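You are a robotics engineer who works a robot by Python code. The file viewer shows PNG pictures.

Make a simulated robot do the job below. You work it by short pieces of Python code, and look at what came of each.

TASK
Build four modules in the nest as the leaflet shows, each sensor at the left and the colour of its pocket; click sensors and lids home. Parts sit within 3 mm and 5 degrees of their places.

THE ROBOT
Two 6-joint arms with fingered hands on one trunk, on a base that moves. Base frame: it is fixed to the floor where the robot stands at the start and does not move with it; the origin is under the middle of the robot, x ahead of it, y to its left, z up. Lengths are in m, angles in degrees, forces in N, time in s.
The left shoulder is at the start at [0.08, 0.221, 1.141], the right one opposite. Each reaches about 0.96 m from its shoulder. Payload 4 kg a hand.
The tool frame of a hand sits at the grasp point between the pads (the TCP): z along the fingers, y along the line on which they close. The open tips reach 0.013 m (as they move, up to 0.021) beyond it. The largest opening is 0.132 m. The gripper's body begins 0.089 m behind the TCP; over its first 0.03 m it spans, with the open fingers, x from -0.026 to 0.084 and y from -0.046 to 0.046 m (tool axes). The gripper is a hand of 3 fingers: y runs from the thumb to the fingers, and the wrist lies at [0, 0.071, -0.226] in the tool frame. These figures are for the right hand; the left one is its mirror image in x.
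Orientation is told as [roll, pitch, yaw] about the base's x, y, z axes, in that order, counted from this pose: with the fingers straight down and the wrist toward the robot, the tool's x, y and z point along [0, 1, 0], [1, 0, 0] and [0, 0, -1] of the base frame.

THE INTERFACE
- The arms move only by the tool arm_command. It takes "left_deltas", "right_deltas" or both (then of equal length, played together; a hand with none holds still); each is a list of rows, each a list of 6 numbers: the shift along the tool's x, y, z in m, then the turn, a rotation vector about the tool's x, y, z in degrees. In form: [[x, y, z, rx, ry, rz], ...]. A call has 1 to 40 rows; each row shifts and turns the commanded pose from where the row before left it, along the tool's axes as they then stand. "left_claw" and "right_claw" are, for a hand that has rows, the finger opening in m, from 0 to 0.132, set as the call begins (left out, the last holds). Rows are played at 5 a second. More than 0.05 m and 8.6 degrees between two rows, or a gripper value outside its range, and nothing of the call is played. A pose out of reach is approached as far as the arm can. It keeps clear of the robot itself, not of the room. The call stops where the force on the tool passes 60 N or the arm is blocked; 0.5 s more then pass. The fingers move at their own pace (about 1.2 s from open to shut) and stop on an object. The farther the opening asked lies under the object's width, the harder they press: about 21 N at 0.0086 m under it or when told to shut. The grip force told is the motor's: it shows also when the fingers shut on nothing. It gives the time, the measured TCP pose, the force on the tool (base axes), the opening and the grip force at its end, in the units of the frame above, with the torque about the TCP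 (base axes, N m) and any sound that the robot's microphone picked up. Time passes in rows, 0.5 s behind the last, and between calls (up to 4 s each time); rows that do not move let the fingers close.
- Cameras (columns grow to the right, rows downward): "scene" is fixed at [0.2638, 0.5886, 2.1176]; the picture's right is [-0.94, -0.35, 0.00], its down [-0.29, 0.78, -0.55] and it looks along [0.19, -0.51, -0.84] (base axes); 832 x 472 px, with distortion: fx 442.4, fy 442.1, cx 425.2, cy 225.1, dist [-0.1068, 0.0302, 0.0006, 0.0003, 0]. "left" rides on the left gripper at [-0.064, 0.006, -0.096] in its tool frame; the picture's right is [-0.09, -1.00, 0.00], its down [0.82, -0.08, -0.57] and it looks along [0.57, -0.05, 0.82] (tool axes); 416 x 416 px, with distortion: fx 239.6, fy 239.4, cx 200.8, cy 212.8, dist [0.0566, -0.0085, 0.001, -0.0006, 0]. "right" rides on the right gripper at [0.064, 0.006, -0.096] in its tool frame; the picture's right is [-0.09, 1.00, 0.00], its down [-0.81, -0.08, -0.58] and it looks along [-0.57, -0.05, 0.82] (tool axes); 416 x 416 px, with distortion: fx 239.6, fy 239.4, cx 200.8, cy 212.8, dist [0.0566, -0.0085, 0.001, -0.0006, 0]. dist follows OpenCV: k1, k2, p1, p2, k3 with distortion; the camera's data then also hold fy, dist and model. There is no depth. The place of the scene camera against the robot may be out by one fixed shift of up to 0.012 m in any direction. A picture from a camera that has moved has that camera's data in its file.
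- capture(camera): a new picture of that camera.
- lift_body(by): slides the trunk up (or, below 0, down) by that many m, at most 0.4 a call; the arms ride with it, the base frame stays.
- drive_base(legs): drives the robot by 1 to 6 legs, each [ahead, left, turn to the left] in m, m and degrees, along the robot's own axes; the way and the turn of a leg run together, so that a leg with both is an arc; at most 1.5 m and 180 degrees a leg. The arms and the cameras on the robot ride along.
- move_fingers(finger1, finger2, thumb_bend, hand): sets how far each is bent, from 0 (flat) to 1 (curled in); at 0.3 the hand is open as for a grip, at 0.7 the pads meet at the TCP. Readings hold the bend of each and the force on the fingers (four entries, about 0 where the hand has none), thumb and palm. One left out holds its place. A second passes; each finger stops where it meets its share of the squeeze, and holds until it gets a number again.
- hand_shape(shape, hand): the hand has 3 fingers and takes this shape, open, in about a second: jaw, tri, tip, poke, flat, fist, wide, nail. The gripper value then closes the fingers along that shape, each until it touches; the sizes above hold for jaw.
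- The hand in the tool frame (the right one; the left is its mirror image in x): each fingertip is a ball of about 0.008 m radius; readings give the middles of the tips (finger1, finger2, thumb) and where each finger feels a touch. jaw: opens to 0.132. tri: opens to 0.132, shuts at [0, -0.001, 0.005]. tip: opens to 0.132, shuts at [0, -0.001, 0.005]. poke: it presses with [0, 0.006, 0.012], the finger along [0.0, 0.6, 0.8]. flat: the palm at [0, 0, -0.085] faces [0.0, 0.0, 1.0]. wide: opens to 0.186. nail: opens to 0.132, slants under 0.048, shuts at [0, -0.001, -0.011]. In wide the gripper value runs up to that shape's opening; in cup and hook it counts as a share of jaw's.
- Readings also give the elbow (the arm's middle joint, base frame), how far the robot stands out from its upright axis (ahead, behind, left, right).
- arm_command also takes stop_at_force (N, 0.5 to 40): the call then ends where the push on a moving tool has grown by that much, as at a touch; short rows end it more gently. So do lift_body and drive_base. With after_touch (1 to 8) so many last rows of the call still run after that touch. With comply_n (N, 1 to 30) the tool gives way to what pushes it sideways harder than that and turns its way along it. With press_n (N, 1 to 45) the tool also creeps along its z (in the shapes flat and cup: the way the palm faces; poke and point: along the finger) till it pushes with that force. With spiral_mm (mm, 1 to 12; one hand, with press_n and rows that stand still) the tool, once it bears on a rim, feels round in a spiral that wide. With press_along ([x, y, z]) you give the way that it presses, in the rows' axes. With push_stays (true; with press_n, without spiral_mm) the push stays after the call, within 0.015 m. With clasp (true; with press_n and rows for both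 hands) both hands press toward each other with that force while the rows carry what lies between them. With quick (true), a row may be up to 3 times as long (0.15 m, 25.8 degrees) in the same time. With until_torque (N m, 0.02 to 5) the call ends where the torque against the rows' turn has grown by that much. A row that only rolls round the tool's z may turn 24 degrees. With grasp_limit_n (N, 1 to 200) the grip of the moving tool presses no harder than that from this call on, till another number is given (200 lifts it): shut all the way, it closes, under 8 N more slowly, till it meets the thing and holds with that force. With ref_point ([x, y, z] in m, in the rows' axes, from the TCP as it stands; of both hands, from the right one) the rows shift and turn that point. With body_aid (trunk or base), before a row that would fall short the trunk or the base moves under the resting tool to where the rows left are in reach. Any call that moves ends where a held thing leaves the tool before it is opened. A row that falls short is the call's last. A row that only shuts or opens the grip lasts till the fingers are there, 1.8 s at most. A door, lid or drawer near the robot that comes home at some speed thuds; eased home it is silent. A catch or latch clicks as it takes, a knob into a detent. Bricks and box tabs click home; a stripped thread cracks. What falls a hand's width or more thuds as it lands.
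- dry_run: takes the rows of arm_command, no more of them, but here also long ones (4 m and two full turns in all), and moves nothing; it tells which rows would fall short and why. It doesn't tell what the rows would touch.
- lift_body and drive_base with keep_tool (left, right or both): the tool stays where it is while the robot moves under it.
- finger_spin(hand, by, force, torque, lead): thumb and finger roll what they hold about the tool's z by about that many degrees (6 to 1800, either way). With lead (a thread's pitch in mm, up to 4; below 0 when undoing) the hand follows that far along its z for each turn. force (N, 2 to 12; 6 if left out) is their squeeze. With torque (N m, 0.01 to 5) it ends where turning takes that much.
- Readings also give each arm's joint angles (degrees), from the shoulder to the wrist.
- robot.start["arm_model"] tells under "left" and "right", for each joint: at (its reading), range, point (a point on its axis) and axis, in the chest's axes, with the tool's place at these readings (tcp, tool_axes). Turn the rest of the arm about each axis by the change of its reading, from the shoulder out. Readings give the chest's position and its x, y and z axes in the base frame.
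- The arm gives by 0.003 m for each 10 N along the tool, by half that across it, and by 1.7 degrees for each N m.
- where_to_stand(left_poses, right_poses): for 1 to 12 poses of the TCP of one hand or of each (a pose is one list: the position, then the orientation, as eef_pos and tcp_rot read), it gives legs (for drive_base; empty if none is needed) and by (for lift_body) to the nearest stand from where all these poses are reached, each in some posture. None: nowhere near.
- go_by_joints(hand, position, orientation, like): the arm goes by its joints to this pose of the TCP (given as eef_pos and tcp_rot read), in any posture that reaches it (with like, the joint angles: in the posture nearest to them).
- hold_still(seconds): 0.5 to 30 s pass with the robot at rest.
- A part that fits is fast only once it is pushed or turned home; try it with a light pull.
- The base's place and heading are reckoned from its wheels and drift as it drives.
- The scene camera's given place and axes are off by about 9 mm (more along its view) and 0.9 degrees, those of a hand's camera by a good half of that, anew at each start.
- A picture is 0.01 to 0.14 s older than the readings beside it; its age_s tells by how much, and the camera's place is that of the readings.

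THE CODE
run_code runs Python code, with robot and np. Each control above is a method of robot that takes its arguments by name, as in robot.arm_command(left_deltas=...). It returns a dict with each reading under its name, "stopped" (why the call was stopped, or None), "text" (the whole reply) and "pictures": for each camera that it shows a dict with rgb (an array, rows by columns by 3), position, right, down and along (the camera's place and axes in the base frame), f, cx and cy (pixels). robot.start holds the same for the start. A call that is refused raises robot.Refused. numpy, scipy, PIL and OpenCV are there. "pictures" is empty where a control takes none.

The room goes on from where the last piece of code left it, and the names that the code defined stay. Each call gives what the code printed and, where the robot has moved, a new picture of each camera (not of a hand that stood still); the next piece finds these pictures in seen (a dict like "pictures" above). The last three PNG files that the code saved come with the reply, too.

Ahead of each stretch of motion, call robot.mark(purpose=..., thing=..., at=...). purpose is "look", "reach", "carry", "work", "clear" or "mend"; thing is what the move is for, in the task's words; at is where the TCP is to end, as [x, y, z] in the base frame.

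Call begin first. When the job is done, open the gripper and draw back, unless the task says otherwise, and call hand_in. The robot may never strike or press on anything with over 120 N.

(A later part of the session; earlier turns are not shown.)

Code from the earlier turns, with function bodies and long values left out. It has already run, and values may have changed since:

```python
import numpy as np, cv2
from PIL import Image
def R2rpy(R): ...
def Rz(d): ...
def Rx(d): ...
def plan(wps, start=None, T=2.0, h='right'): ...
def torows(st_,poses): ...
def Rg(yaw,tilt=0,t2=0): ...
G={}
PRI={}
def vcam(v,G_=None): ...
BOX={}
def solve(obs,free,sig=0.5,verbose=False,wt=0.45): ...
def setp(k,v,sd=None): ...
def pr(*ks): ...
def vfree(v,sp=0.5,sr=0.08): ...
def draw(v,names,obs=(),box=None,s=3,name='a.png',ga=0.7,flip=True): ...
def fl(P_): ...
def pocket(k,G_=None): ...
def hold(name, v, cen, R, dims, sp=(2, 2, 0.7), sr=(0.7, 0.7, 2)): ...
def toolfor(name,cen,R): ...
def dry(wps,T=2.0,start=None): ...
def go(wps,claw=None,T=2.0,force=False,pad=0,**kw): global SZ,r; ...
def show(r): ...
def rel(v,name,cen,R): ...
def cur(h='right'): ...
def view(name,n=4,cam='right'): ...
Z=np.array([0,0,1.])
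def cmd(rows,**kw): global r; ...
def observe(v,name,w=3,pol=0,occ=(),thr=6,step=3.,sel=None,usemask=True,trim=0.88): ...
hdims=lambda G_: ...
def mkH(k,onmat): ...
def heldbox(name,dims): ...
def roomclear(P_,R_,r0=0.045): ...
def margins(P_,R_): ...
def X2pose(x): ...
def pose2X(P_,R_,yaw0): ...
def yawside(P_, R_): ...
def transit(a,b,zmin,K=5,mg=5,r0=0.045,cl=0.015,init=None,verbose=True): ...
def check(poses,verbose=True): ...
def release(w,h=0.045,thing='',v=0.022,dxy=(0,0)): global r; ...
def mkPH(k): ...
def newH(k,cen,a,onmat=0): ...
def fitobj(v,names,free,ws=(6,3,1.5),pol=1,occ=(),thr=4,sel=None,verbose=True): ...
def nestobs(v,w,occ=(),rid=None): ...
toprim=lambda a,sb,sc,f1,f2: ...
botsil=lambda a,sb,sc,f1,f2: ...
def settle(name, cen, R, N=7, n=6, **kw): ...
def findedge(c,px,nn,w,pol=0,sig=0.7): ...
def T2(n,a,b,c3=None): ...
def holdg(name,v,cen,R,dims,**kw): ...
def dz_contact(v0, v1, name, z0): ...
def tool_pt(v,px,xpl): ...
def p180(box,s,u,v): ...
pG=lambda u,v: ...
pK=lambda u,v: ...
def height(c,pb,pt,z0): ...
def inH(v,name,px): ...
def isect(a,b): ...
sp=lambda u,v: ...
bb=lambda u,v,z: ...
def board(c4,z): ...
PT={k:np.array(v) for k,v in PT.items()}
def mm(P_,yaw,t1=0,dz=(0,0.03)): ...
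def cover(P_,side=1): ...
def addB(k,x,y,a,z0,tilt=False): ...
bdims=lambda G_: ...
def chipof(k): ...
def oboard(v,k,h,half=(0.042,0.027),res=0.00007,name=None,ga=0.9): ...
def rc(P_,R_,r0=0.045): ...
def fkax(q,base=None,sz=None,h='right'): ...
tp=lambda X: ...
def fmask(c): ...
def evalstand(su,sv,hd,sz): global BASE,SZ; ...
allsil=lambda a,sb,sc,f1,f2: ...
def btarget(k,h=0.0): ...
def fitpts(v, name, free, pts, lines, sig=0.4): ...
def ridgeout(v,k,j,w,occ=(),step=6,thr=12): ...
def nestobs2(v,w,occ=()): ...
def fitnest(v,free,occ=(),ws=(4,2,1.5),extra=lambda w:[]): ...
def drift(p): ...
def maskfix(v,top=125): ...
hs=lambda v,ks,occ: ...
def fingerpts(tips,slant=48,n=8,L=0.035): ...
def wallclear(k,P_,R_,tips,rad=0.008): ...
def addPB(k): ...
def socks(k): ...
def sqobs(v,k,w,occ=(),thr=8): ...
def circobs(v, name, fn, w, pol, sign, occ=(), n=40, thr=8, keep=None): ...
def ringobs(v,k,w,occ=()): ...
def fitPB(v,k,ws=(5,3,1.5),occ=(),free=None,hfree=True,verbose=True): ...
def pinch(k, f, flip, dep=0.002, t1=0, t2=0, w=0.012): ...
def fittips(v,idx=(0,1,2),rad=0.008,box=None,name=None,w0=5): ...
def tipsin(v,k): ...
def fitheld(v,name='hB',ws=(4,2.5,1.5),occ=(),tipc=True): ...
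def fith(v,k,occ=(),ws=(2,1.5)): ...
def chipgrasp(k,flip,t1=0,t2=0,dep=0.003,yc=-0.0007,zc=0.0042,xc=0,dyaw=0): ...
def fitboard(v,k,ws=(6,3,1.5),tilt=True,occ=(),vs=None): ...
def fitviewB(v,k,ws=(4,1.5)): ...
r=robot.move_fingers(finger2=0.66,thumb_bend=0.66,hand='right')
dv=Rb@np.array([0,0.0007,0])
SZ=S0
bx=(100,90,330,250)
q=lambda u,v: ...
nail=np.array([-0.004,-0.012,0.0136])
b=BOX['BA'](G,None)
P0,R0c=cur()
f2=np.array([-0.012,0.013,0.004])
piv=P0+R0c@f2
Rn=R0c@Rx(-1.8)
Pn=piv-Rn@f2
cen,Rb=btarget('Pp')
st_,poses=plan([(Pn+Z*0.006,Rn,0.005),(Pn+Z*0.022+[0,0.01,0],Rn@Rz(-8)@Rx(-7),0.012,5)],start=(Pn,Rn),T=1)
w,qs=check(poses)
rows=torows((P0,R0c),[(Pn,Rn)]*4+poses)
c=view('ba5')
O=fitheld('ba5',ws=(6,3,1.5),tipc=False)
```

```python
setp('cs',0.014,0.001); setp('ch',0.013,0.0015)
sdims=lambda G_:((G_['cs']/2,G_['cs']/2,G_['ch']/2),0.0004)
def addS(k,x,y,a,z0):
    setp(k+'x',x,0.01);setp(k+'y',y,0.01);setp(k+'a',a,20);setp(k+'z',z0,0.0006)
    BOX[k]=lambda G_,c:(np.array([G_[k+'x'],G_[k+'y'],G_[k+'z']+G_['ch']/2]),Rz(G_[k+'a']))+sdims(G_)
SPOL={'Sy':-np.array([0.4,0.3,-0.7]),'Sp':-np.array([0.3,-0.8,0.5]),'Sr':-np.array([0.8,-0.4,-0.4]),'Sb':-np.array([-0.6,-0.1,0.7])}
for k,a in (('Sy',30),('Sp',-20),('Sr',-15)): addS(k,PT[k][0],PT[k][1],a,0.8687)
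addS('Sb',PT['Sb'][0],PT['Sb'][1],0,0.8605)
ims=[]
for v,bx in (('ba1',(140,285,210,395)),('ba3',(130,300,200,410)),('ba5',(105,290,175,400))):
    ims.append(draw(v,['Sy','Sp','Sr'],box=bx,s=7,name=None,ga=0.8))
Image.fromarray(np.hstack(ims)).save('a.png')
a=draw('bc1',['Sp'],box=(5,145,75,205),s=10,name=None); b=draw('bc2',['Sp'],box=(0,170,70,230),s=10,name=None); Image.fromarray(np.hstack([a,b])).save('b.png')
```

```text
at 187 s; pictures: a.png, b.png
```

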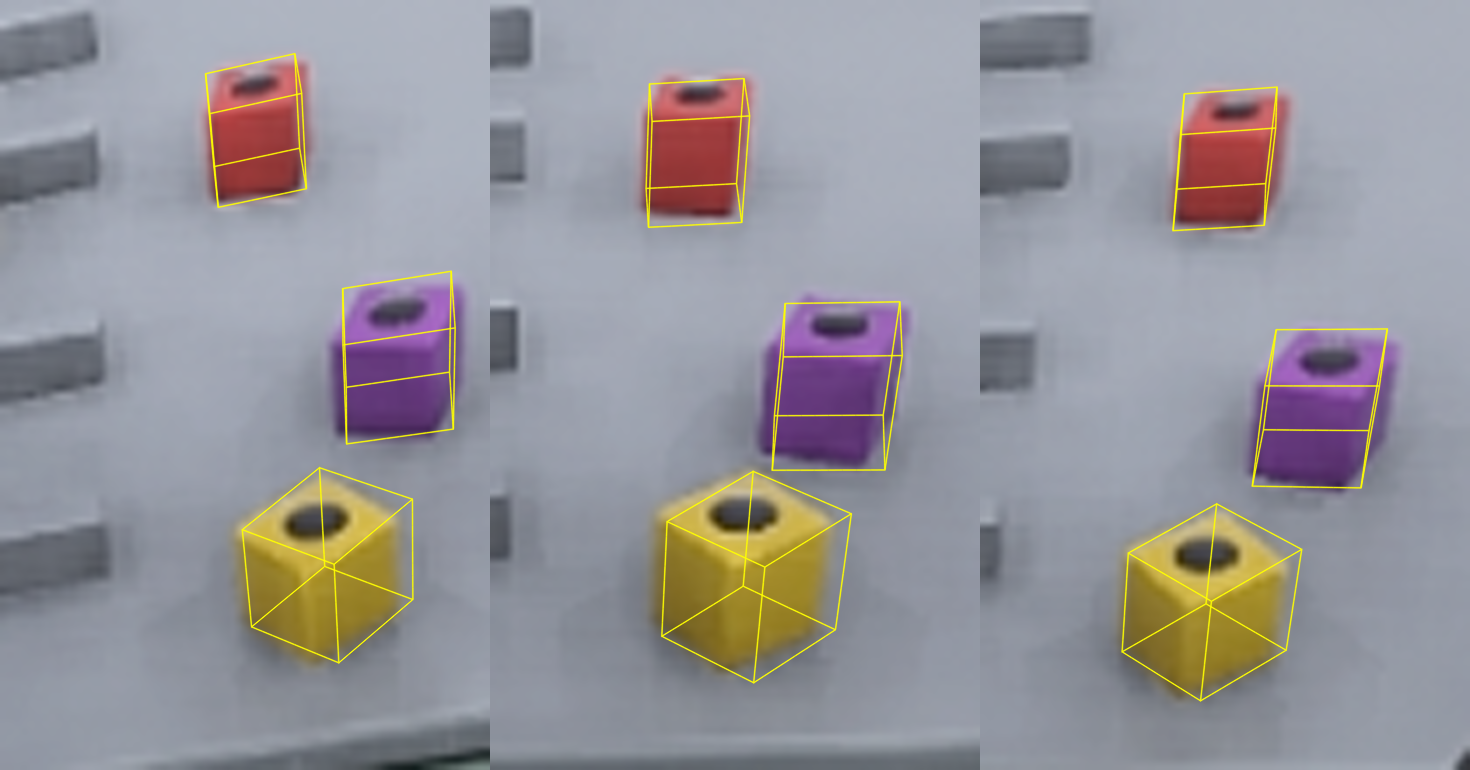

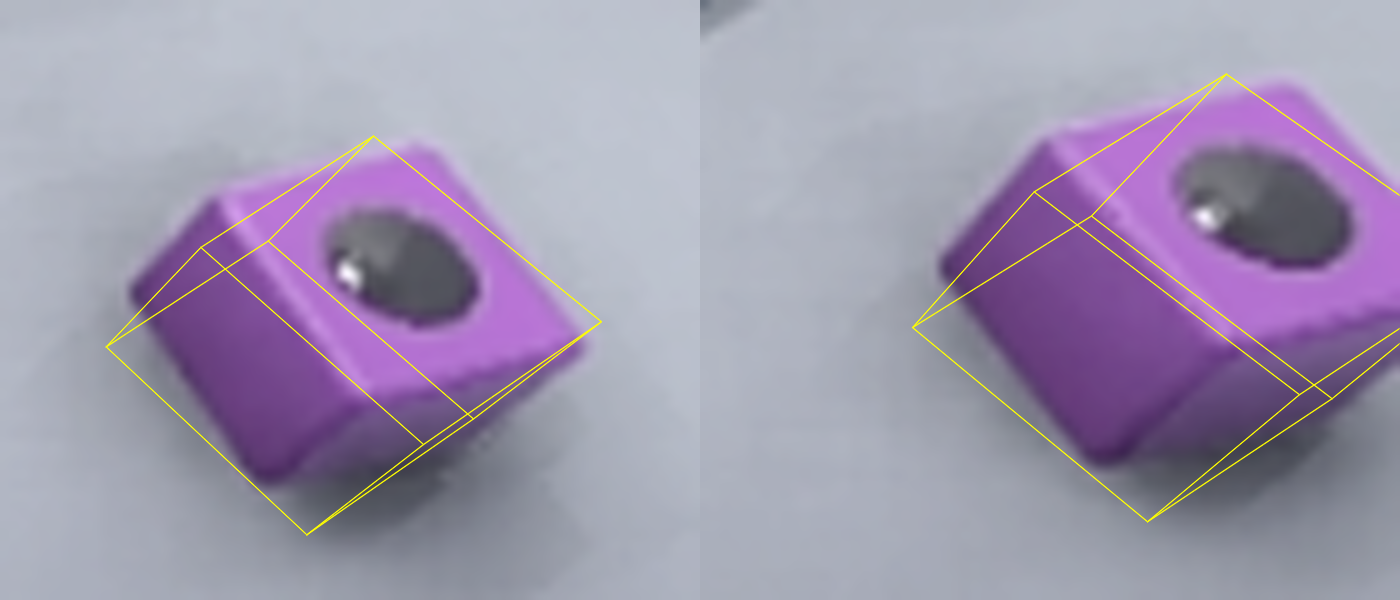

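```python
G['Spa']=-35; G['Sra']=-25; G['Sya']=22; PRI['Spa']=(-35,20)
for w in (3,2,1.2):
    O=[observe(v,k,w,SPOL[k],sel=allsil,trim=.7,thr=4,step=1.5) for k in ('Sy','Sp','Sr') for v in ('ba1','ba3','ba5')]+[observe(v,'Sp',w,SPOL['Sp'],sel=allsil,trim=.7,thr=4,step=1.5) for v in ('bc1','bc2')]
    fr=[k+n for k in ('Sy','Sp','Sr') for n in 'xyaz']+['cs','ch']; solve(O,fr,verbose=w<1.5)
pr(*fr)
a=draw('bc1',['Sp'],O,box=(5,145,75,205),s=10,name=None); b=draw('ba3',['Sp','Sy','Sr'],O,box=(130,300,200,400),s=6,name=None); Image.fromarray(np.hstack([a,b])).save('b.png')
S0=SZ
for sz in (1.52,1.50,1.485):
    SZ=sz; p=pocket('Pp').copy(); p[2]=0.906
    print(sz,round(mm(p,104)),'nest144',[round(mm(pocket(k)+Z*0.04+Rz(-99.9)@np.array([d,0,0]),144)) for k in ('Pp','Pb','Py','Pr') for d in (0.022,-0.023)])
    for k in ['Sy','Sp','Sr','Sb','W1','W2','W3','W4','L1','L2','L3','L4']:
        ok=[y for y in range(0,360,5) if mm(PT[k],y)>3]; runs=np.split(ok,np.where(np.diff(ok)>5)[0]+1) if ok else []
        print(' ',k,[(int(a[0]),int(a[-1])) for a in runs],end='')
    print()
SZ=S0
```

```text
ba1 Sy:47/0.22 Sp:42/0.43 Sr:36/0.19
ba3 Sy:47/0.57 Sp:48/0.14 Sr:37/0.37
ba5 Sy:48/0.32 Sp:34/0.64 Sr:36/0.44
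bc1 Sp:71/0.14
bc2 Sp:66/0.09
Syx=0.6029(0.0003)  Syy=-0.3782(0.0008)  Sya=21.2545(3.1169)  Syz=0.8689(0.0005)  Spx=0.5788(0.0001)  Spy=-0.4157(0.0001)  Spa=-37.8082(1.1499)  Spz=0.8696(0.0002)  Srx=0.5722(0.0005)  Sry=-0.4921(0.0015)  Sra=-26.7094(2.0499)  Srz=0.8689(0.0006)  cs=0.0133(0.0001)  ch=0.0128(0.0002)
1.52 12 nest144 [38, 31, 41, 39, 29, 28, 35, 32]
  Sy [(40, 140), (160, 260)]  Sp [(35, 135), (155, 255)]  Sr [(20, 125), (145, 250)]  Sb [(10, 110), (125, 225)]  W1 [(20, 130), (150, 260)]  W2 [(70, 105), (125, 145)]  W3 [(10, 110), (130, 230)]  W4 [(0, 100), (120, 230), (355, 355)]  L1 [(30, 145), (165, 280)]  L2 [(75, 130), (150, 205)]  L3 [(100, 120), (140, 160)]  L4 [(45, 115), (130, 205)]
1.5 15 nest144 [35, 35, 38, 37, 26, 25, 32, 29]
  Sy [(45, 140), (160, 255)]  Sp [(40, 135), (155, 250)]  Sr [(30, 125), (145, 245)]  Sb [(15, 105), (130, 220)]  W1 [(25, 130), (150, 255)]  W2 [(55, 105), (125, 145)]  W3 [(15, 110), (130, 225)]  W4 [(0, 100), (120, 220)]  L1 [(35, 145), (165, 270)]  L2 [(65, 130), (150, 215)]  L3 [(85, 120), (140, 175)]  L4 [(30, 110), (135, 215)]
1.485 13 nest144 [33, 33, 36, 35, 24, 23, 30, 27]
  Sy [(50, 140), (160, 250)]  Sp [(45, 135), (155, 245)]  Sr [(30, 125), (145, 240)]  Sb [(15, 105), (130, 220)]  W1 [(30, 130), (150, 250)]  W2 [(50, 105), (125, 145)]  W3 [(15, 110), (130, 225)]  W4 [(5, 100), (125, 220)]  L1 [(40, 145), (165, 265)]  L2 [(55, 130), (150, 225)]  L3 [(75, 120), (140, 185)]  L4 [(25, 110), (135, 220)]
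at 187 s; pictures: b.png
```

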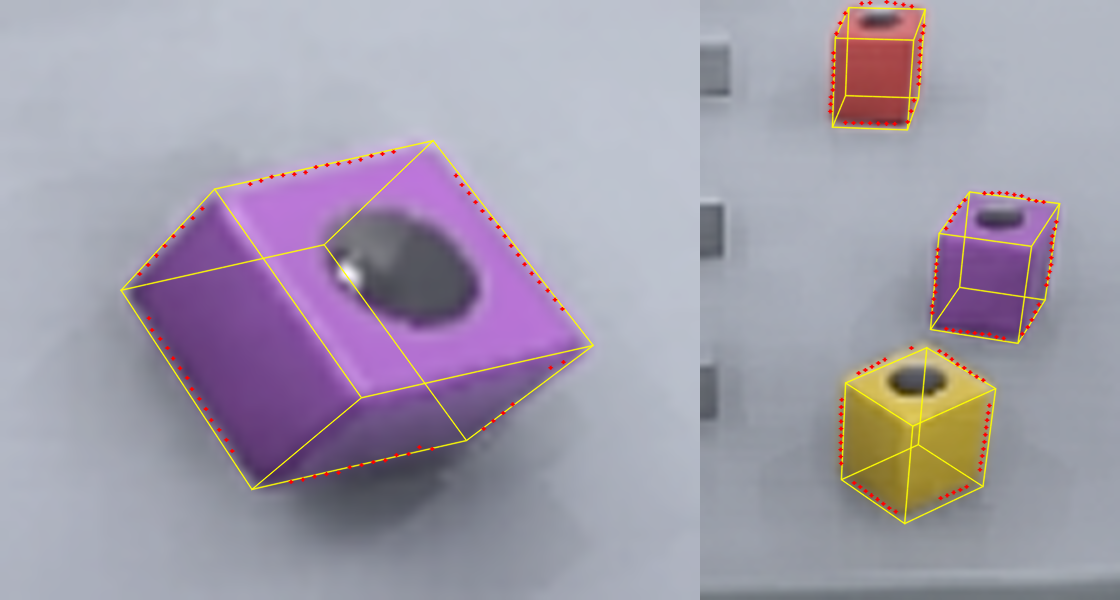

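```python
cen,Rb=btarget('Pp'); Pt,Rt=toolfor('hB',cen,Rb@Rx(-1.0)); print(np.round(R2rpy(Rt),1))
wps=transit(cur(),(Pt+Z*(0.034+0.082),Rt),0.93,K=4,mg=3,r0=0.04); d,qs=dry(wps); print(np.round(qs[::2]).astype(int))
```

```text
[ -0.8   1.3 104.3]
[[660, -254, 901, -1, 0, -6], [714, -204, 930, 22, 1, -13], [737, -144, 960, 43, 1, -12], [748, -80, 985, 63, 1, -8], [755, -14, 1004, 84, 1, -4], [761, 51, 1022, 104, 1, 1]]
rows 16 margins [83 38 78  2 85 96 31] max step 5.4 room 0.114 q_end [ -24   33    0   56  -40 -100  -76]
every row is in reach
right fingertips at the last pose, as now bent (base frame): [[0.746, 0.056, 1.017], [0.768, 0.069, 1.016], [0.762, 0.044, 1.019]]
[[  16   15    0   65   -6 -113  -10]
 [  11   16    0   67  -10 -111  -19]
 [   6   18    0   68  -14 -110  -29]
 [   1   20    0   68  -19 -110  -40]
 [  -6   23    0   67  -24 -110  -50]
 [ -12   26    0   64  -29 -108  -59]
 [ -18   29    0   60  -35 -105  -68]
 [ -23   32    0   57  -39 -101  -75]]
at 187 s; pictures: scene
```

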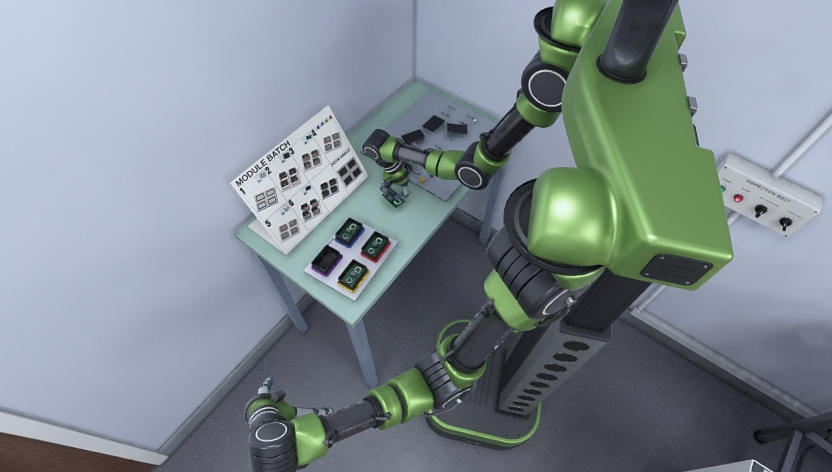

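```python
go(wps)
assert max(r['right_finger forces'])>1.5
by=float(np.clip(Pt[2]+0.033-r['right_eef_pos'][2],-0.087,-0.07))
r=robot.lift_body(by=by); show(r); SZ=r['chest position'][2]; print(SZ,r['right_fingertips'],r.get('right_touch'))
c=view('ba6'); maskfix('ba6',90); O=fitheld('ba6',ws=(6,3,1.5),tipc=False); O2=fitnest('ba6',vfree('ba6')+['nx','ny','na'],['hB']); O3=fith('ba6','Pp',['hB']); cen,Rb=btarget('Pp'); rel('ba6','hB',cen,Rb)
_=draw('ba6',['hB','hBc','HPp'],O+O2+O3,box=(90,50,310,240),s=6,name='a.png',ga=0.7)
```

```text
rows 16 margins [83 38 78  2 85 96 31] max step 5.4 room 0.114 q_end [ -24   33    0   56  -40 -100  -76]
t 190.9 stopped None | P [0.7581, 0.0536, 1.0201] rpy [-1.1, 1.4, 104.3] F [0.2, -0.3, 0.2] M [0.03, -0.02, 0.0] open 0.0054 grip 6.1 ff [1.1, 3.4, 0.0, 0.0, 3.7, 0.1]
   err mm/deg [-2.6  2.3 -1.8] [-0.07 -0.28  0.  ]
t 192.5 stopped None | P [0.7572, 0.0532, 0.94] rpy [-1.1, 1.4, 104.2] F [0.0, -0.8, -0.7] M [-0.02, 0.0, -0.03] open 0.0054 grip 5.5 ff [1.1, 3.3, 0.1, 0.0, 3.7, 0.1]
1.5023 [[0.012, 0.0055, 0.0036], [-0.012, 0.0124, 0.0054], [-0.0001, -0.0094, 0.003]] [[0.0044, 0.0035, 0.0046], [-0.0097, 0.0079, 0.0049], [-0.0029, -0.003, 0.0037]]
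ba6 hB:76/0.17 hBs0:4/0.45 hBs1:5/0.23 hBs2:30/0.15 hBs3:24/0.08 ri:1/1.35 hBc:12/0.13
inhand d [-0.11 -0.19 -0.09 -0.23 -3.12 -0.94] tips [[4.9, -15.7, -1.3], [-11.6, 3.2, -2.3], [13.2, 1.6, -0.2]]
ba6 nest:30/0.10 Pp0:17/0.19 Pb0:11/0.05 Pb3:12/0.09 Py2:18/0.08
ba6_d0=-0.0111(0.0772)  ba6_d1=0.0055(0.0776)  ba6_d2=0.0080(0.0699)  ba6_d3=0.0231(0.3601)  ba6_d4=-0.2807(0.3665)  ba6_d5=-0.1669(0.2193)  nx=0.7011(0.0004)  ny=0.0021(0.0004)  na=80.2282(0.0829)
ba6 HPp:37/0.15
HPpu=-0.6728(0.3392)  HPpv=-0.3174(0.1242)  HPpa=0.0843(0.4740)
held - target [mm, target axes] [-1.25 -3.02 34.85] rot [-0.37 -1.2  -1.24]
at 193 s; pictures: scene, right, left, a.png
```

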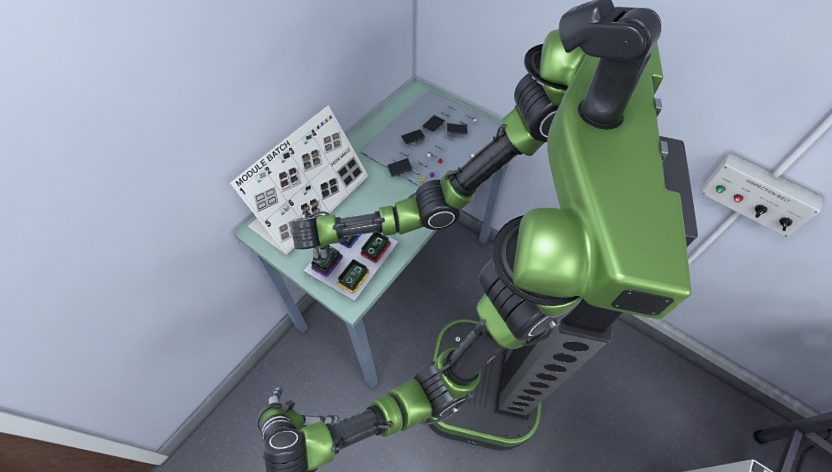

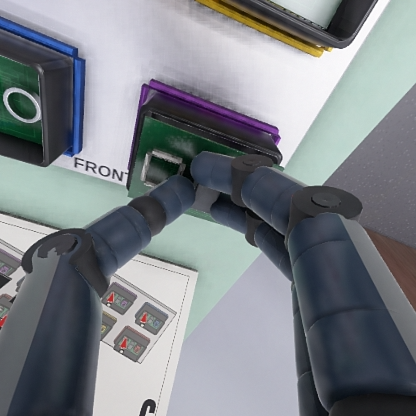

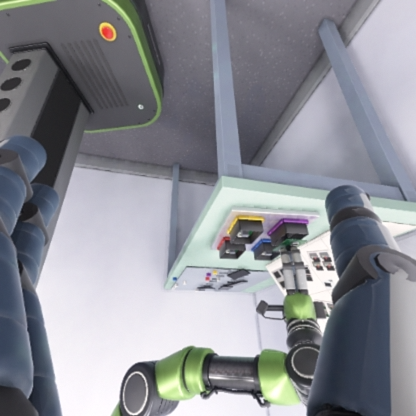

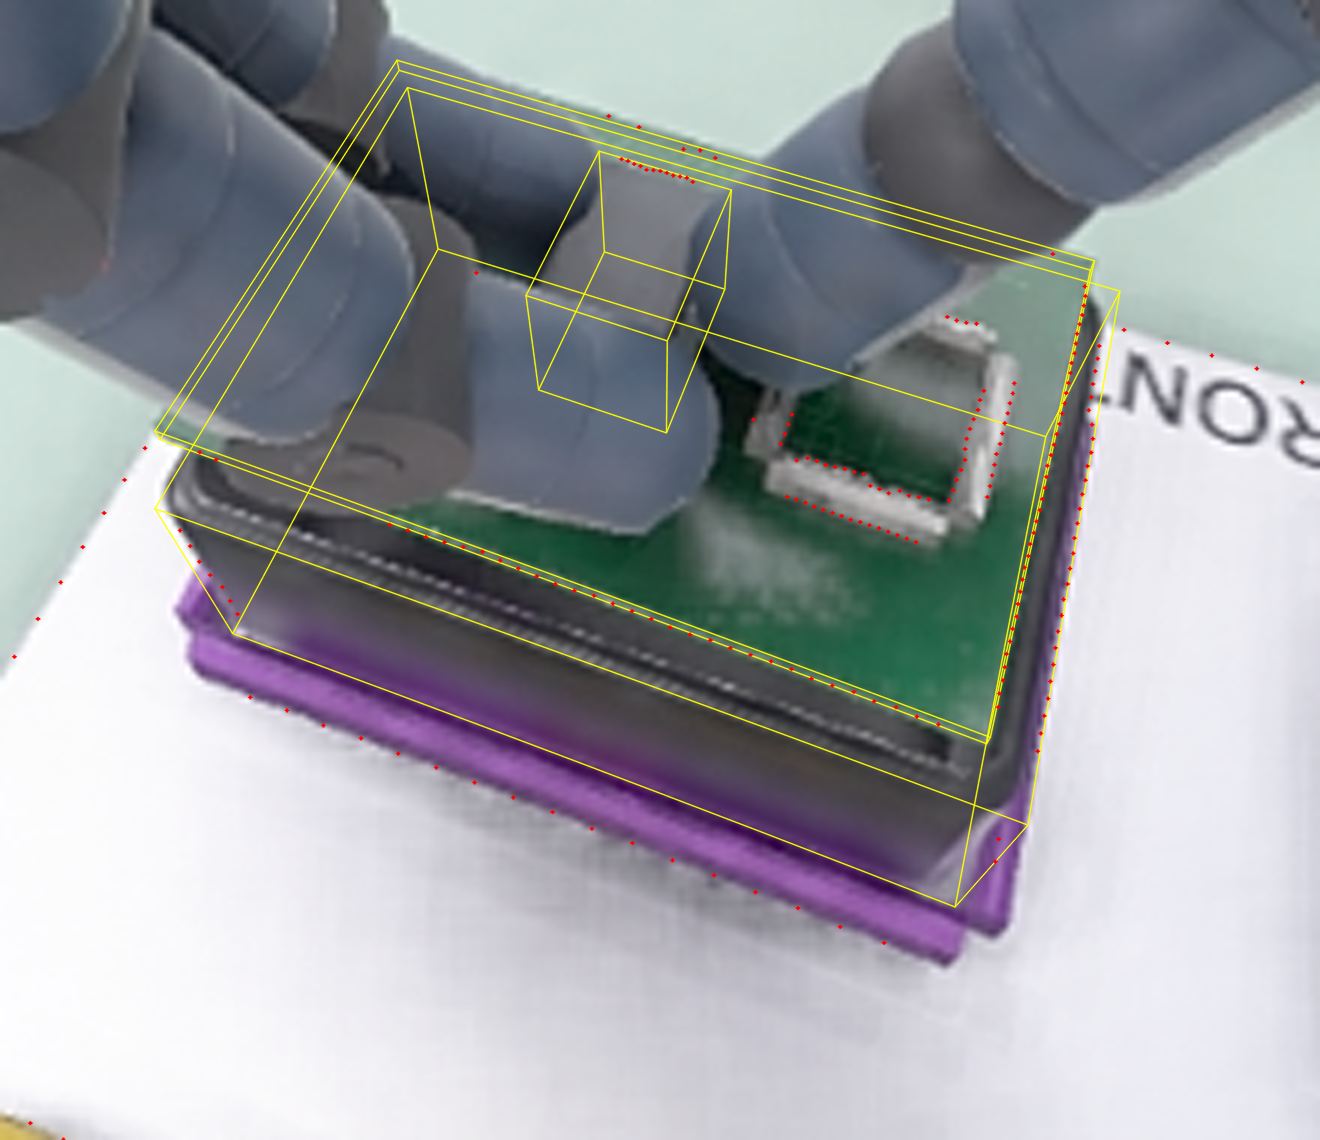

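```python
Pt,Rt=toolfor('hB',cen,Rb@Rx(-1.0))
go([(Pt+Z*0.0255,Rt,0.004,2)],T=1)
c=view('ba7'); maskfix('ba7',90); O=fitheld('ba7',ws=(2.5,1.5),tipc=False); O2=fitnest('ba7',vfree('ba7'),['hB']); O3=fith('ba7','Pp',['hB']); cen,Rb=btarget('Pp'); rel('ba7','hB',cen,Rb)
_=draw('ba7',['hB','HPp'],O+O2+O3,box=(90,50,310,240),s=5,name='a.png',ga=0.7)
for roll in (0,-2,-3,-4):
    Pt,Rt=toolfor('hB',cen+Rb@np.array([0,0.0,0.0005*abs(roll)]),Rb@Rx(roll)); print(roll,np.round(R2rpy(Rt),1),wallclear('Pp',Pt,Rt,r['right_fingertips']).tolist())
```

```text
rows 4 margins [83 98 90 15 83 96 31] max step 0.8 room 0.138 q_end [-24  32   0  56 -39 -98 -76]
t 193.7 stopped None | P [0.7605, 0.0513, 0.9307] rpy [-0.6, 0.0, 105.6] F [-0.3, 0.6, -0.8] M [-0.01, 0.0, -0.01] open 0.0054 grip 6.1 ff [1.1, 3.2, 0.0, 0.1, 3.7, 0.0]
   err mm/deg [-0.3  0.6 -0.8] [-0.08  0.46  0.17]
ba7 hB:82/0.13 hBs0:4/0.41 hBs1:7/0.20 hBs2:30/0.10 hBs3:25/0.10 ri:2/0.85 hBc:11/0.04
inhand d [-0.12 -0.17  0.1   0.59 -2.78 -0.91] tips [[4.8, -15.5, -1.2], [-11.7, 3.4, -2.6], [13.1, 1.8, -0.3]]
ba7 nest:30/0.08 Pp0:18/0.11 Pb0:10/0.07 Pb3:13/0.08 Py2:17/0.10
ba7_d0=-0.0256(0.0760)  ba7_d1=-0.0102(0.0769)  ba7_d2=0.0132(0.0566)  ba7_d3=0.3190(0.1062)  ba7_d4=-0.5503(0.1617)  ba7_d5=-0.0407(0.1945)
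ba7 HPp:35/0.10
HPpu=-0.4442(0.3162)  HPpv=-0.8115(0.1104)  HPpa=-0.1114(0.4383)
held - target [mm, target axes] [-1.17 -0.23 24.76] rot [-0.55  0.11  0.43]
0 [ -1.1   0.4 105.2] [[17.0, 4.5, 6.6], [-2.5, 13.3, 10.7]]
-2 [  0.7  -0.4 105.2] [[18.4, 5.3, 7.1], [-1.1, 12.9, 10.1]]
-3 [  1.6  -0.8 105.2] [[19.0, 5.7, 7.3], [-0.4, 12.6, 9.8]]
-4 [  2.5  -1.3 105.2] [[19.7, 6.0, 7.6], [0.3, 12.4, 9.5]]
at 194 s; pictures: scene, right, a.png
```

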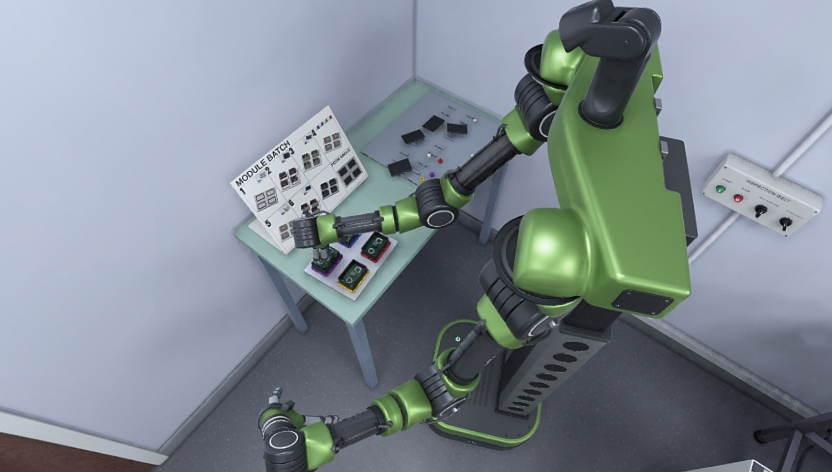

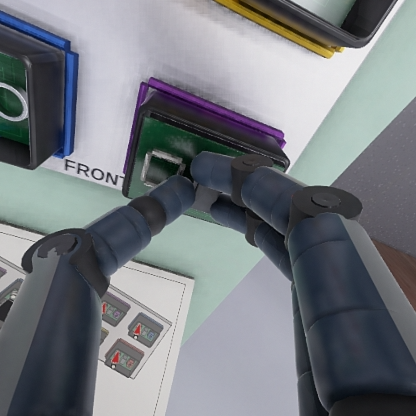

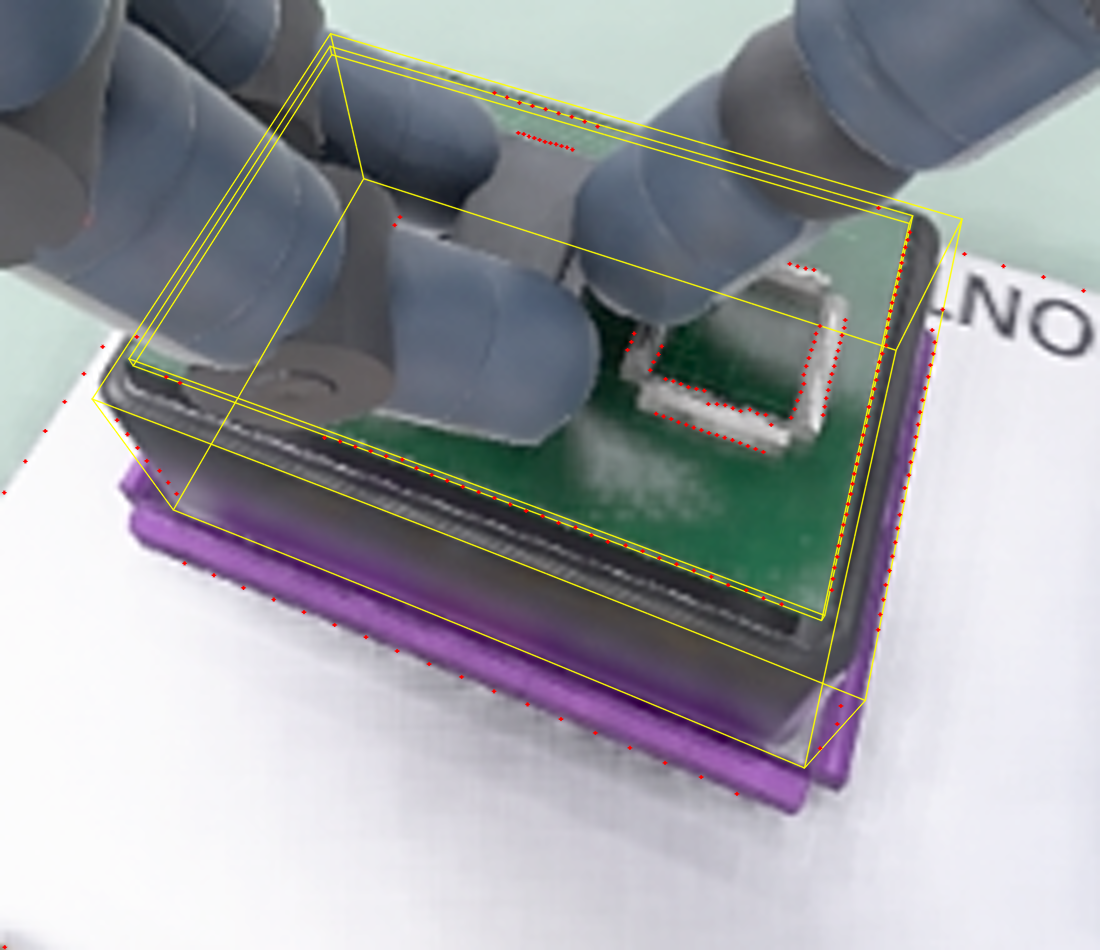

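```python
G['HPpv']=-0.2; G['HPpu']=-0.3; cen,Rb=btarget('Pp')
P1,R1=toolfor('hB',cen+Rb@np.array([0,0,0.023]),Rb@Rx(-1.0)); Pt,Rt=toolfor('hB',cen+Rb@np.array([0,-0.0001,0.0017]),Rb@Rz(-0.3)@Rx(-3.6))
go([(P1,R1,0.002),(Pt+Z*0.006,Rt,0.006),(Pt,Rt,0.004)],T=1,stop_at_force=2.0); print(r['right_fingertips'],r.get('right_touch'),r['right_bend'])
c=view('ba8'); maskfix('ba8',90); O2=fitnest('ba8',vfree('ba8'),['hB']); rel('ba8','hB',cen,Rb)
_=draw('ba8',['hB','hBc','HPp'],O2,box=(90,50,310,240),s=5,name='a.png',ga=0.7)
```

```text
rows 6 margins [83 99 92 17 80 96 17] max step 2.7 room 0.126 q_end [-23  36   0  46 -37 -95 -74]
t 195.3 stopped None | P [0.7617, 0.0511, 0.9082] rpy [2.1, -1.1, 105.1] F [-0.2, -0.7, -0.6] M [-0.01, -0.01, 0.0] open 0.0054 grip 6.1 ff [1.2, 3.6, 0.0, 0.0, 4.1, 0.0]
   err mm/deg [0.3 0.3 0.6] [ 0.03 -0.07  0.19]
[[0.012, 0.0055, 0.0036], [-0.012, 0.0124, 0.0054], [-0.0001, -0.0094, 0.003]] [[0.0068, 0.0054, 0.0036], [-0.0087, 0.0084, 0.0042], [-0.0018, -0.0026, 0.0038]] [0.71, 0.67, 0.69]
ba8 nest:22/0.12 Pp0:20/0.07 Pb0:5/0.02 Pb3:14/0.11 Py2:19/0.08
ba8_d0=-0.0059(0.0762)  ba8_d1=0.0059(0.0775)  ba8_d2=0.0177(0.0599)  ba8_d3=-0.4012(0.0820)  ba8_d4=-0.1583(0.1406)  ba8_d5=-0.5273(0.1701)
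held - target [mm, target axes] [-0.06  0.19  2.17] rot [-3.48  0.01 -0.11]
at 195 s; pictures: scene, right, a.png
```

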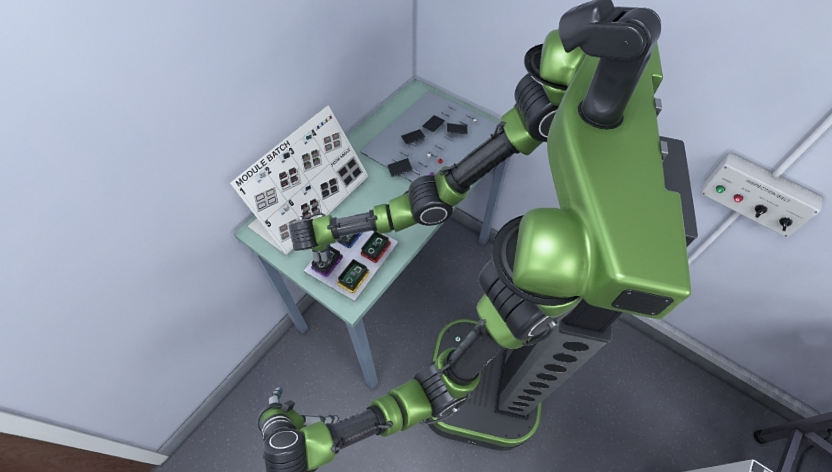

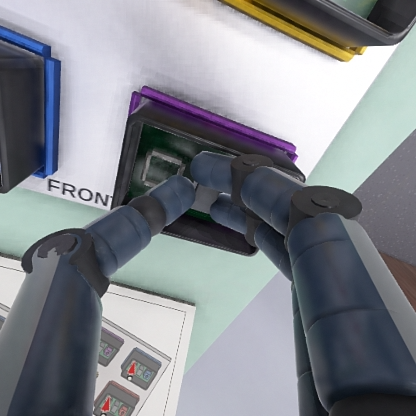

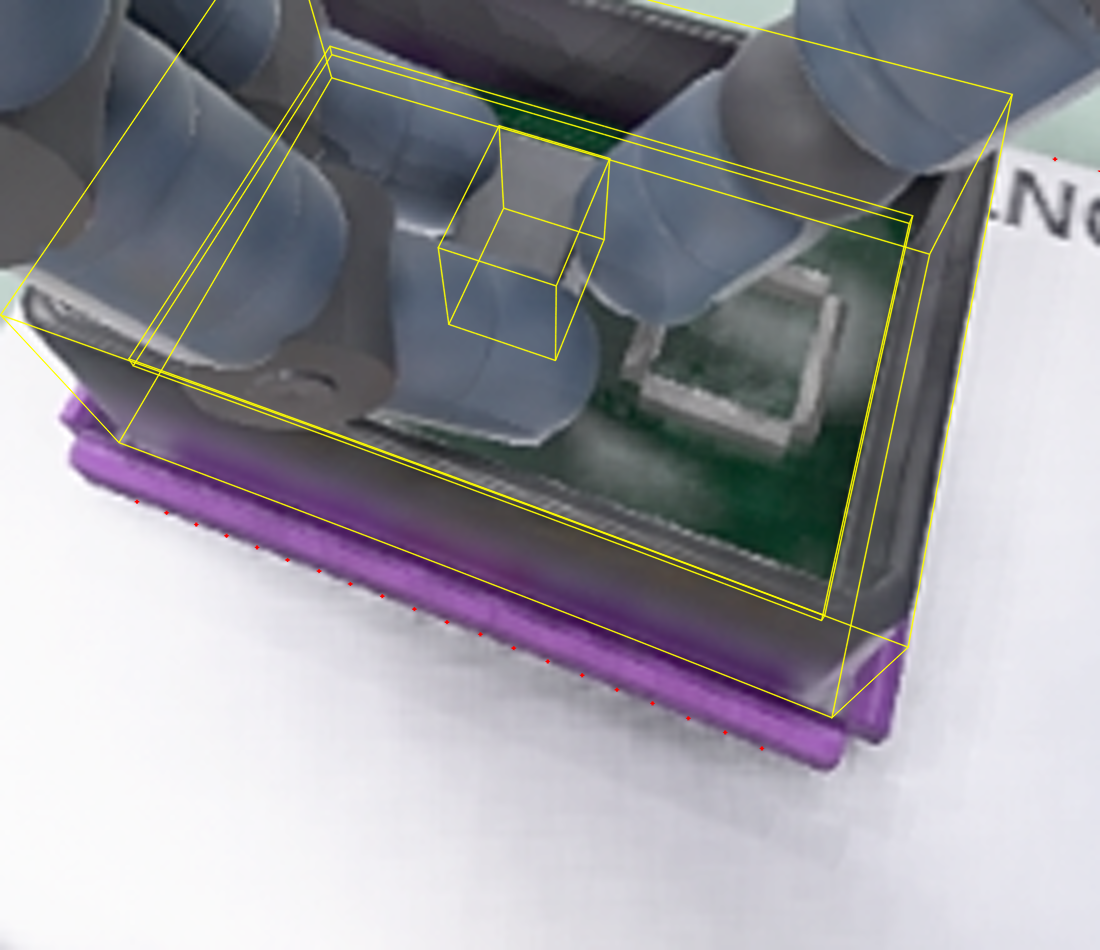

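```python
P0,R0c=cur(); robot.mark(purpose='clear',thing='board',at=fl(P0+Z*0.035))
r=robot.move_fingers(finger2=0.65,thumb_bend=0.665,hand='right'); show(r); print(r['right_fingertips'],r.get('right_touch'),r['right_bend'])
assert max(r['right_finger forces'])<0.6
P0,R0c=cur(); dv=Rb@np.array([0,0.0007,0])
go([(P0+dv+Z*0.008,R0c,0.006),(P0+dv+Z*0.036,Rg(108,0,0),0.016)],T=1)
c=view('ba9'); maskfix('ba9',90); O2=fitnest('ba9',vfree('ba9')); addPB('Pp'); socks('BPp'); O=fitPB('ba9','Pp',free=['BPpu','BPpv','BPpa','BPpz'])
_=draw('ba9',['BPp','BPpc','HPp'],O+O2,box=(90,50,310,240),s=6,name='a.png',ga=0.7)
```

```text
t 196.2 stopped None | P [0.7616, 0.0511, 0.9084] rpy [2.0, -1.2, 105.2] F [-0.3, 0.3, 1.0] M [0.02, 0.0, -0.01] open 0.0086 grip 0.4 ff [0.7, 0.0, 0.0, 0.0, 0.0, 0.0]
[[0.012, 0.0055, 0.0036], [-0.0122, 0.0156, 0.0046], [-0.0009, -0.0147, 0.003]] [[0.0137, 0.0123, 0.0025], None, None] [0.71, 0.65, 0.65]
Traceback (most recent call last):
  File "code154", line 3, in <module>
    assert max(r['right_finger forces'])<0.6
           ^^^^^^^^^^^^^^^^^^^^^^^^^^^^^^^^^
AssertionError
at 196 s; pictures: scene, right
```

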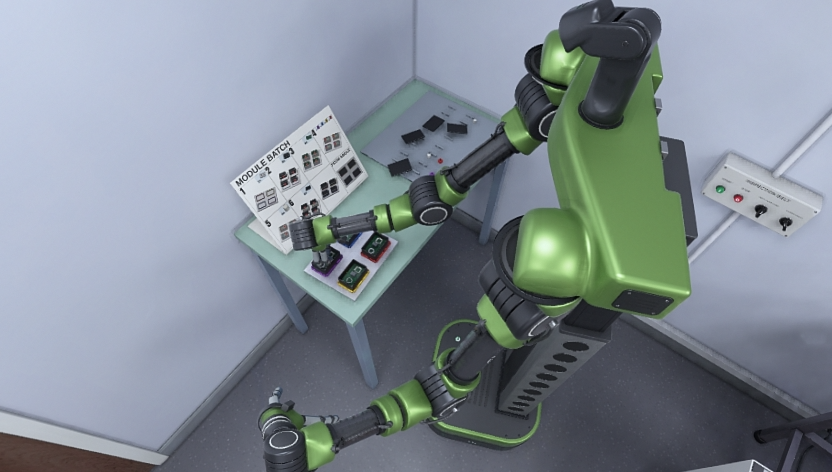

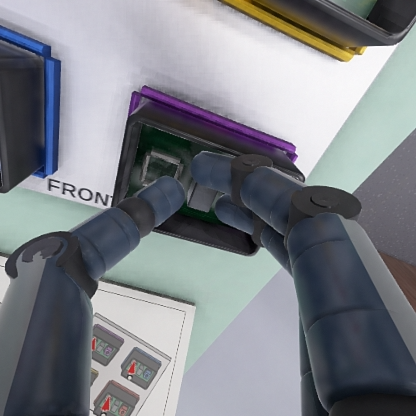

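```python
P0,R0c=cur()
go([(P0+Z*0.008,R0c,0.006),(P0+Z*0.036,Rg(108,0,0),0.016)],T=1)
c=view('ba9'); maskfix('ba9',90); O2=fitnest('ba9',vfree('ba9')); addPB('Pp'); socks('BPp'); O=fitPB('ba9','Pp',free=['BPpu','BPpv','BPpa','BPpz'])
_=draw('ba9',['BPp','BPpc','HPp'],O+O2,box=(90,50,310,240),s=6,name='a.png',ga=0.7)
```

```text
rows 5 margins [83 98 89 16 80 92 19] max step 4.3 room 0.127 q_end [-24  32   0  58 -39 -99 -80]
t 197.7 stopped None | P [0.7627, 0.0502, 0.9428] rpy [0.0, 0.3, 107.8] F [0.9, -0.1, 0.0] M [0.0, -0.04, 0.01] open 0.0093 grip 0.1 ff [0.0, 0.1, 0.1, 0.1, 0.1, 0.0]
   err mm/deg [ 1.1 -0.9 -1.6] [-0.29 -0.09 -0.2 ]
ba9 nest:32/0.09 Pp0:17/0.06 Pb0:10/0.11 Pb3:12/0.08 Py2:17/0.10
ba9_d0=0.0016(0.0759)  ba9_d1=0.0412(0.0768)  ba9_d2=-0.0276(0.0585)  ba9_d3=-1.1305(0.1221)  ba9_d4=-0.0578(0.1762)  ba9_d5=-0.0398(0.2180)
ba9 BPps0:22/0.99 BPps1:19/0.33 BPps2:24/0.91 BPps3:21/0.46 ro:3/0.25
BPpu=0.4593(0.1546)  BPpv=2.1957(0.3468)  BPpa=0.4798(0.5871)  BPpz=0.2842(0.8592)
at 198 s; pictures: scene, right, a.png
```

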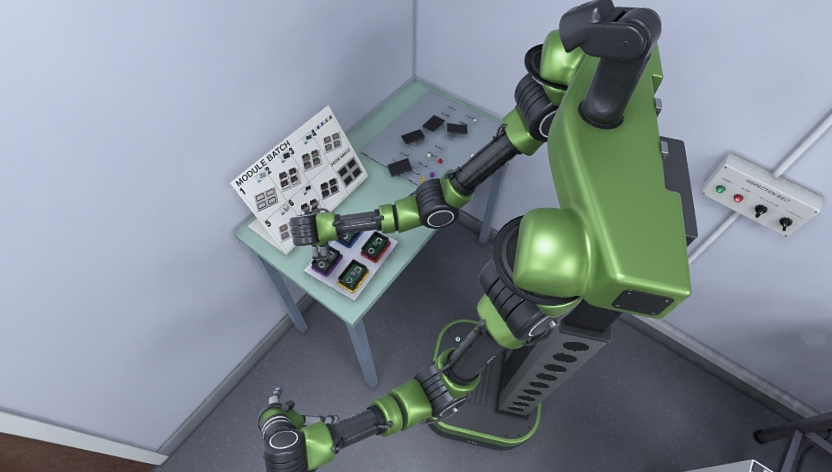

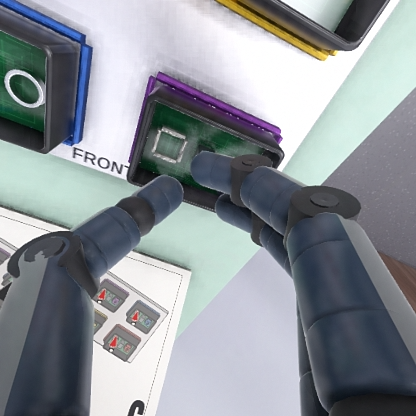

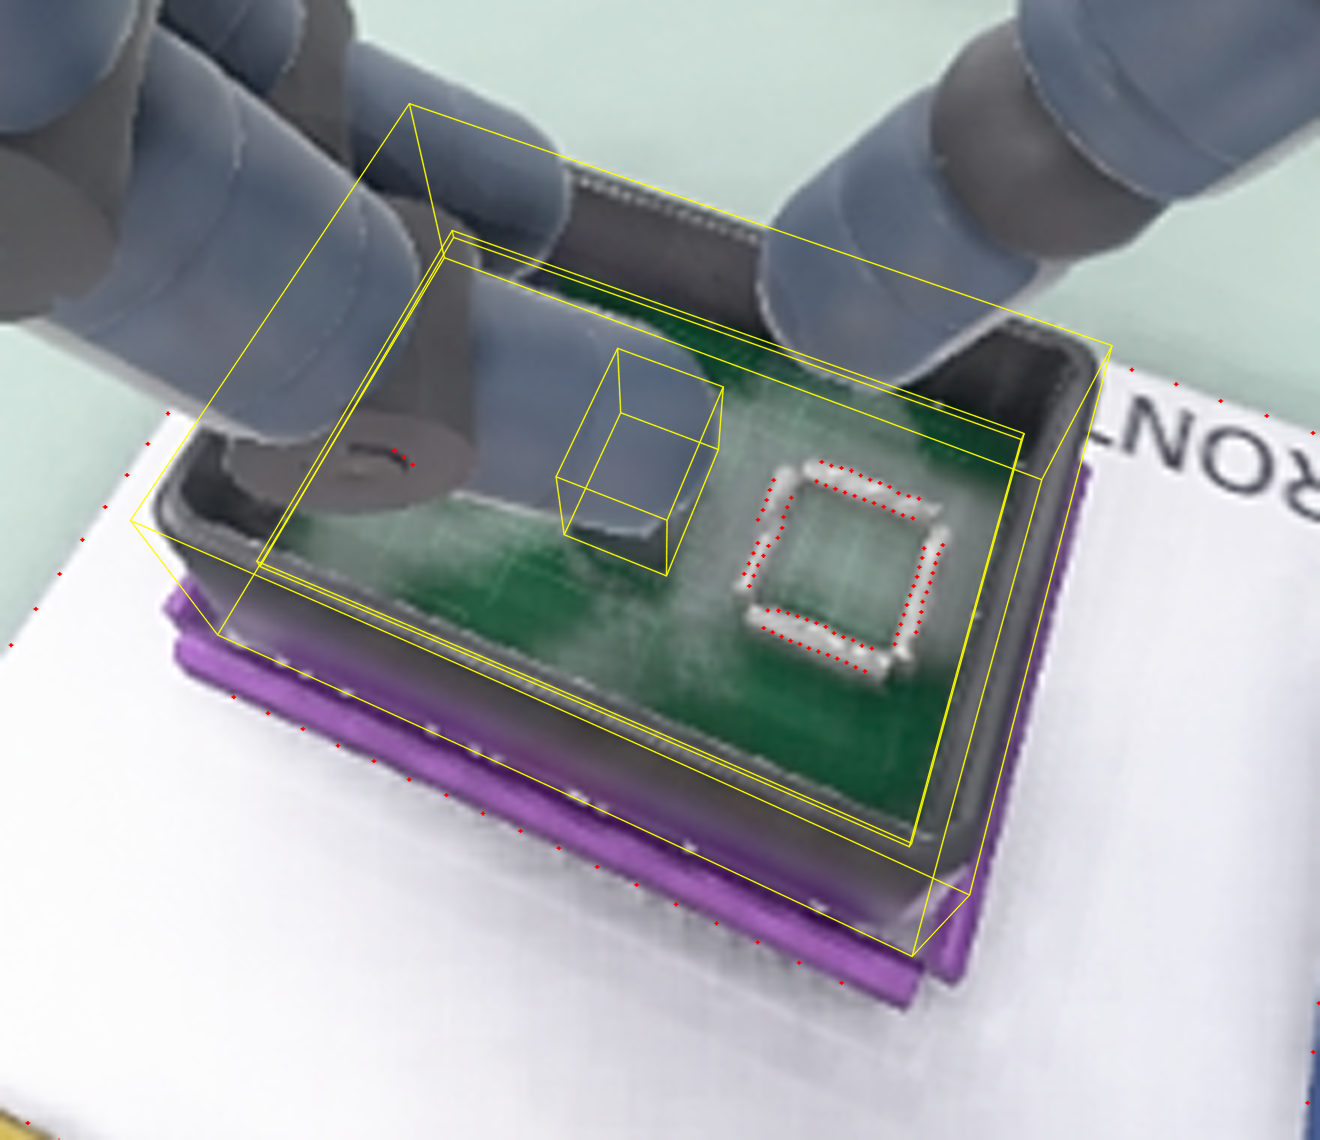

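```python
setp('ti',0.0076,0.0006); setp('tw',0.002,0.0006); setp('tc',0.004,0.0015); setp('th',0.001,0.001); setp('tx',0.0222,0.0002)
def socks2(k):
    for j in range(4):
        def f(G_,c,j=j):
            b=BOX[k](G_,c); Rj=b[1]@Rz(90*j); return b[0]+b[1]@np.array([G_['tx'],0,G_['bT']/2+G_['tc']])+Rj[:,1]*(G_['ti']+G_['tw']/2),Rj,(G_['sl'],G_['tw']/2,abs(G_['th'])/2),0.0001
        BOX['%ss%d'%(k,j)]=f
for k in ('Pb','Py','Pr','Pp'): socks2('B'+k)
setp('ledge',0,0.7)
def addPB2(k):
    def f(G_,c):
        p=pocket(k,G_); R_=Rz(G_['na']+180); return p+R_@np.array([G_['B'+k+'u'],G_['B'+k+'v'],12.3+G_['ledge']])*1e-3,R_@Rz(G_['B'+k+'a']),*bdims(G_)
    BOX['B'+k]=f
    for n in 'uv': PRI['B'+k+n]=(0,2)
for k in ('Pb','Py','Pr','Pp'): addPB2(k)
VB={'Pb':['bb20','bb21','bc9','bc4','ba9','bd12'],'Py':['bd12','bc4','bc9'],'Pr':['bc9'],'Pp':['ba9']}
for v in ['bb20','bb21','bc9','bc4','ba9','bd12']: fitnest(v,vfree(v),['hB'] if v=='bc4' else [],ws=(1.5,)) if False else None
def inobs(v,k,w):
    H='H'+k; c=vcam(v); hb=BOX[H](G,c)
    # the housing's walls as four thin occluders
    for j in range(4):
        Rj=hb[1]@Rz(90*j); L,W=(hb[2][0],hb[2][1]) if j%2==0 else (hb[2][1],hb[2][0]); bx_=(hb[0]+Rj[:,1]*(W-0.0016),Rj,(L,0.0021,hb[2][2]),0.)
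        BOX['wall%d'%j]=lambda G_,c,bx_=bx_:bx_
    occ=['wall%d'%j for j in range(4)]
    return sqobs(v,'B'+k,w,occ)+ringobs(v,'B'+k,w,occ)
for w in (2.5,1.5,1.2):
    O=[o for k in VB for v in VB[k] for o in inobs(v,k,w)]
    fr=['B'+k+n for k in VB for n in 'uva']+['ti','tw','tc','th','tx','ledge']; solve(O,fr,verbose=w<1.3)
pr(*fr)
```

```text
ba9 ro:33/0.25 ri:40/0.18 BPps0:22/0.08 BPps1:16/0.31 BPps2:24/0.22 BPps3:22/0.18 ro:3/0.11
bb20 BPbs0:22/0.14 BPbs1:20/0.50 BPbs2:22/0.32 BPbs3:20/0.50 ro:14/0.23 ri:11/0.05
bb21 BPbs0:22/0.14 BPbs1:20/0.57 BPbs2:22/0.12 BPbs3:21/0.64 ro:31/0.24 ri:32/0.20
bc4 BPbs0:16/0.17 BPbs1:10/0.73 BPbs3:1/0.36 ro:31/0.24 ri:36/0.41 ro:24/0.18 ri:20/0.40
bc9 BPbs0:16/0.20 BPbs1:11/0.77 BPbs2:5/0.06 BPbs3:1/0.36 ro:39/0.21 ri:40/0.27 BPys1:2/0.77 ro:24/0.17 ri:26/0.18 BPrs0:22/0.15 BPrs1:20/0.26 BPrs2:23/0.40 BPrs3:22/0.14 ri:1/0.02
bd12 BPbs0:6/0.14 BPbs1:1/0.24 BPbs3:6/0.48 ro:15/0.24 ri:16/0.42 BPys0:17/0.05 BPys1:20/0.27 BPys2:22/0.26 BPys3:20/0.19 ro:34/0.11 ri:40/0.13
BPbu=1.6550(0.0640)  BPbv=1.8971(0.0895)  BPba=-0.0586(0.2227)  BPyu=1.8698(0.0860)  BPyv=-1.2846(0.1022)  BPya=-0.5334(0.2551)  BPru=0.8258(0.1573)  BPrv=1.5275(0.2984)  BPra=0.4102(0.7309)  BPpu=0.7531(0.1631)  BPpv=1.7739(0.2172)  BPpa=-0.1935(0.5209)  ti=0.0077(0.0001)  tw=0.0018(0.0001)  tc=0.0032(0.0003)  th=0.0014(0.0003)  tx=0.0217(0.0001)  ledge=0.8933(0.1012)
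at 198 s; pictures: none, as the robot has not moved
```

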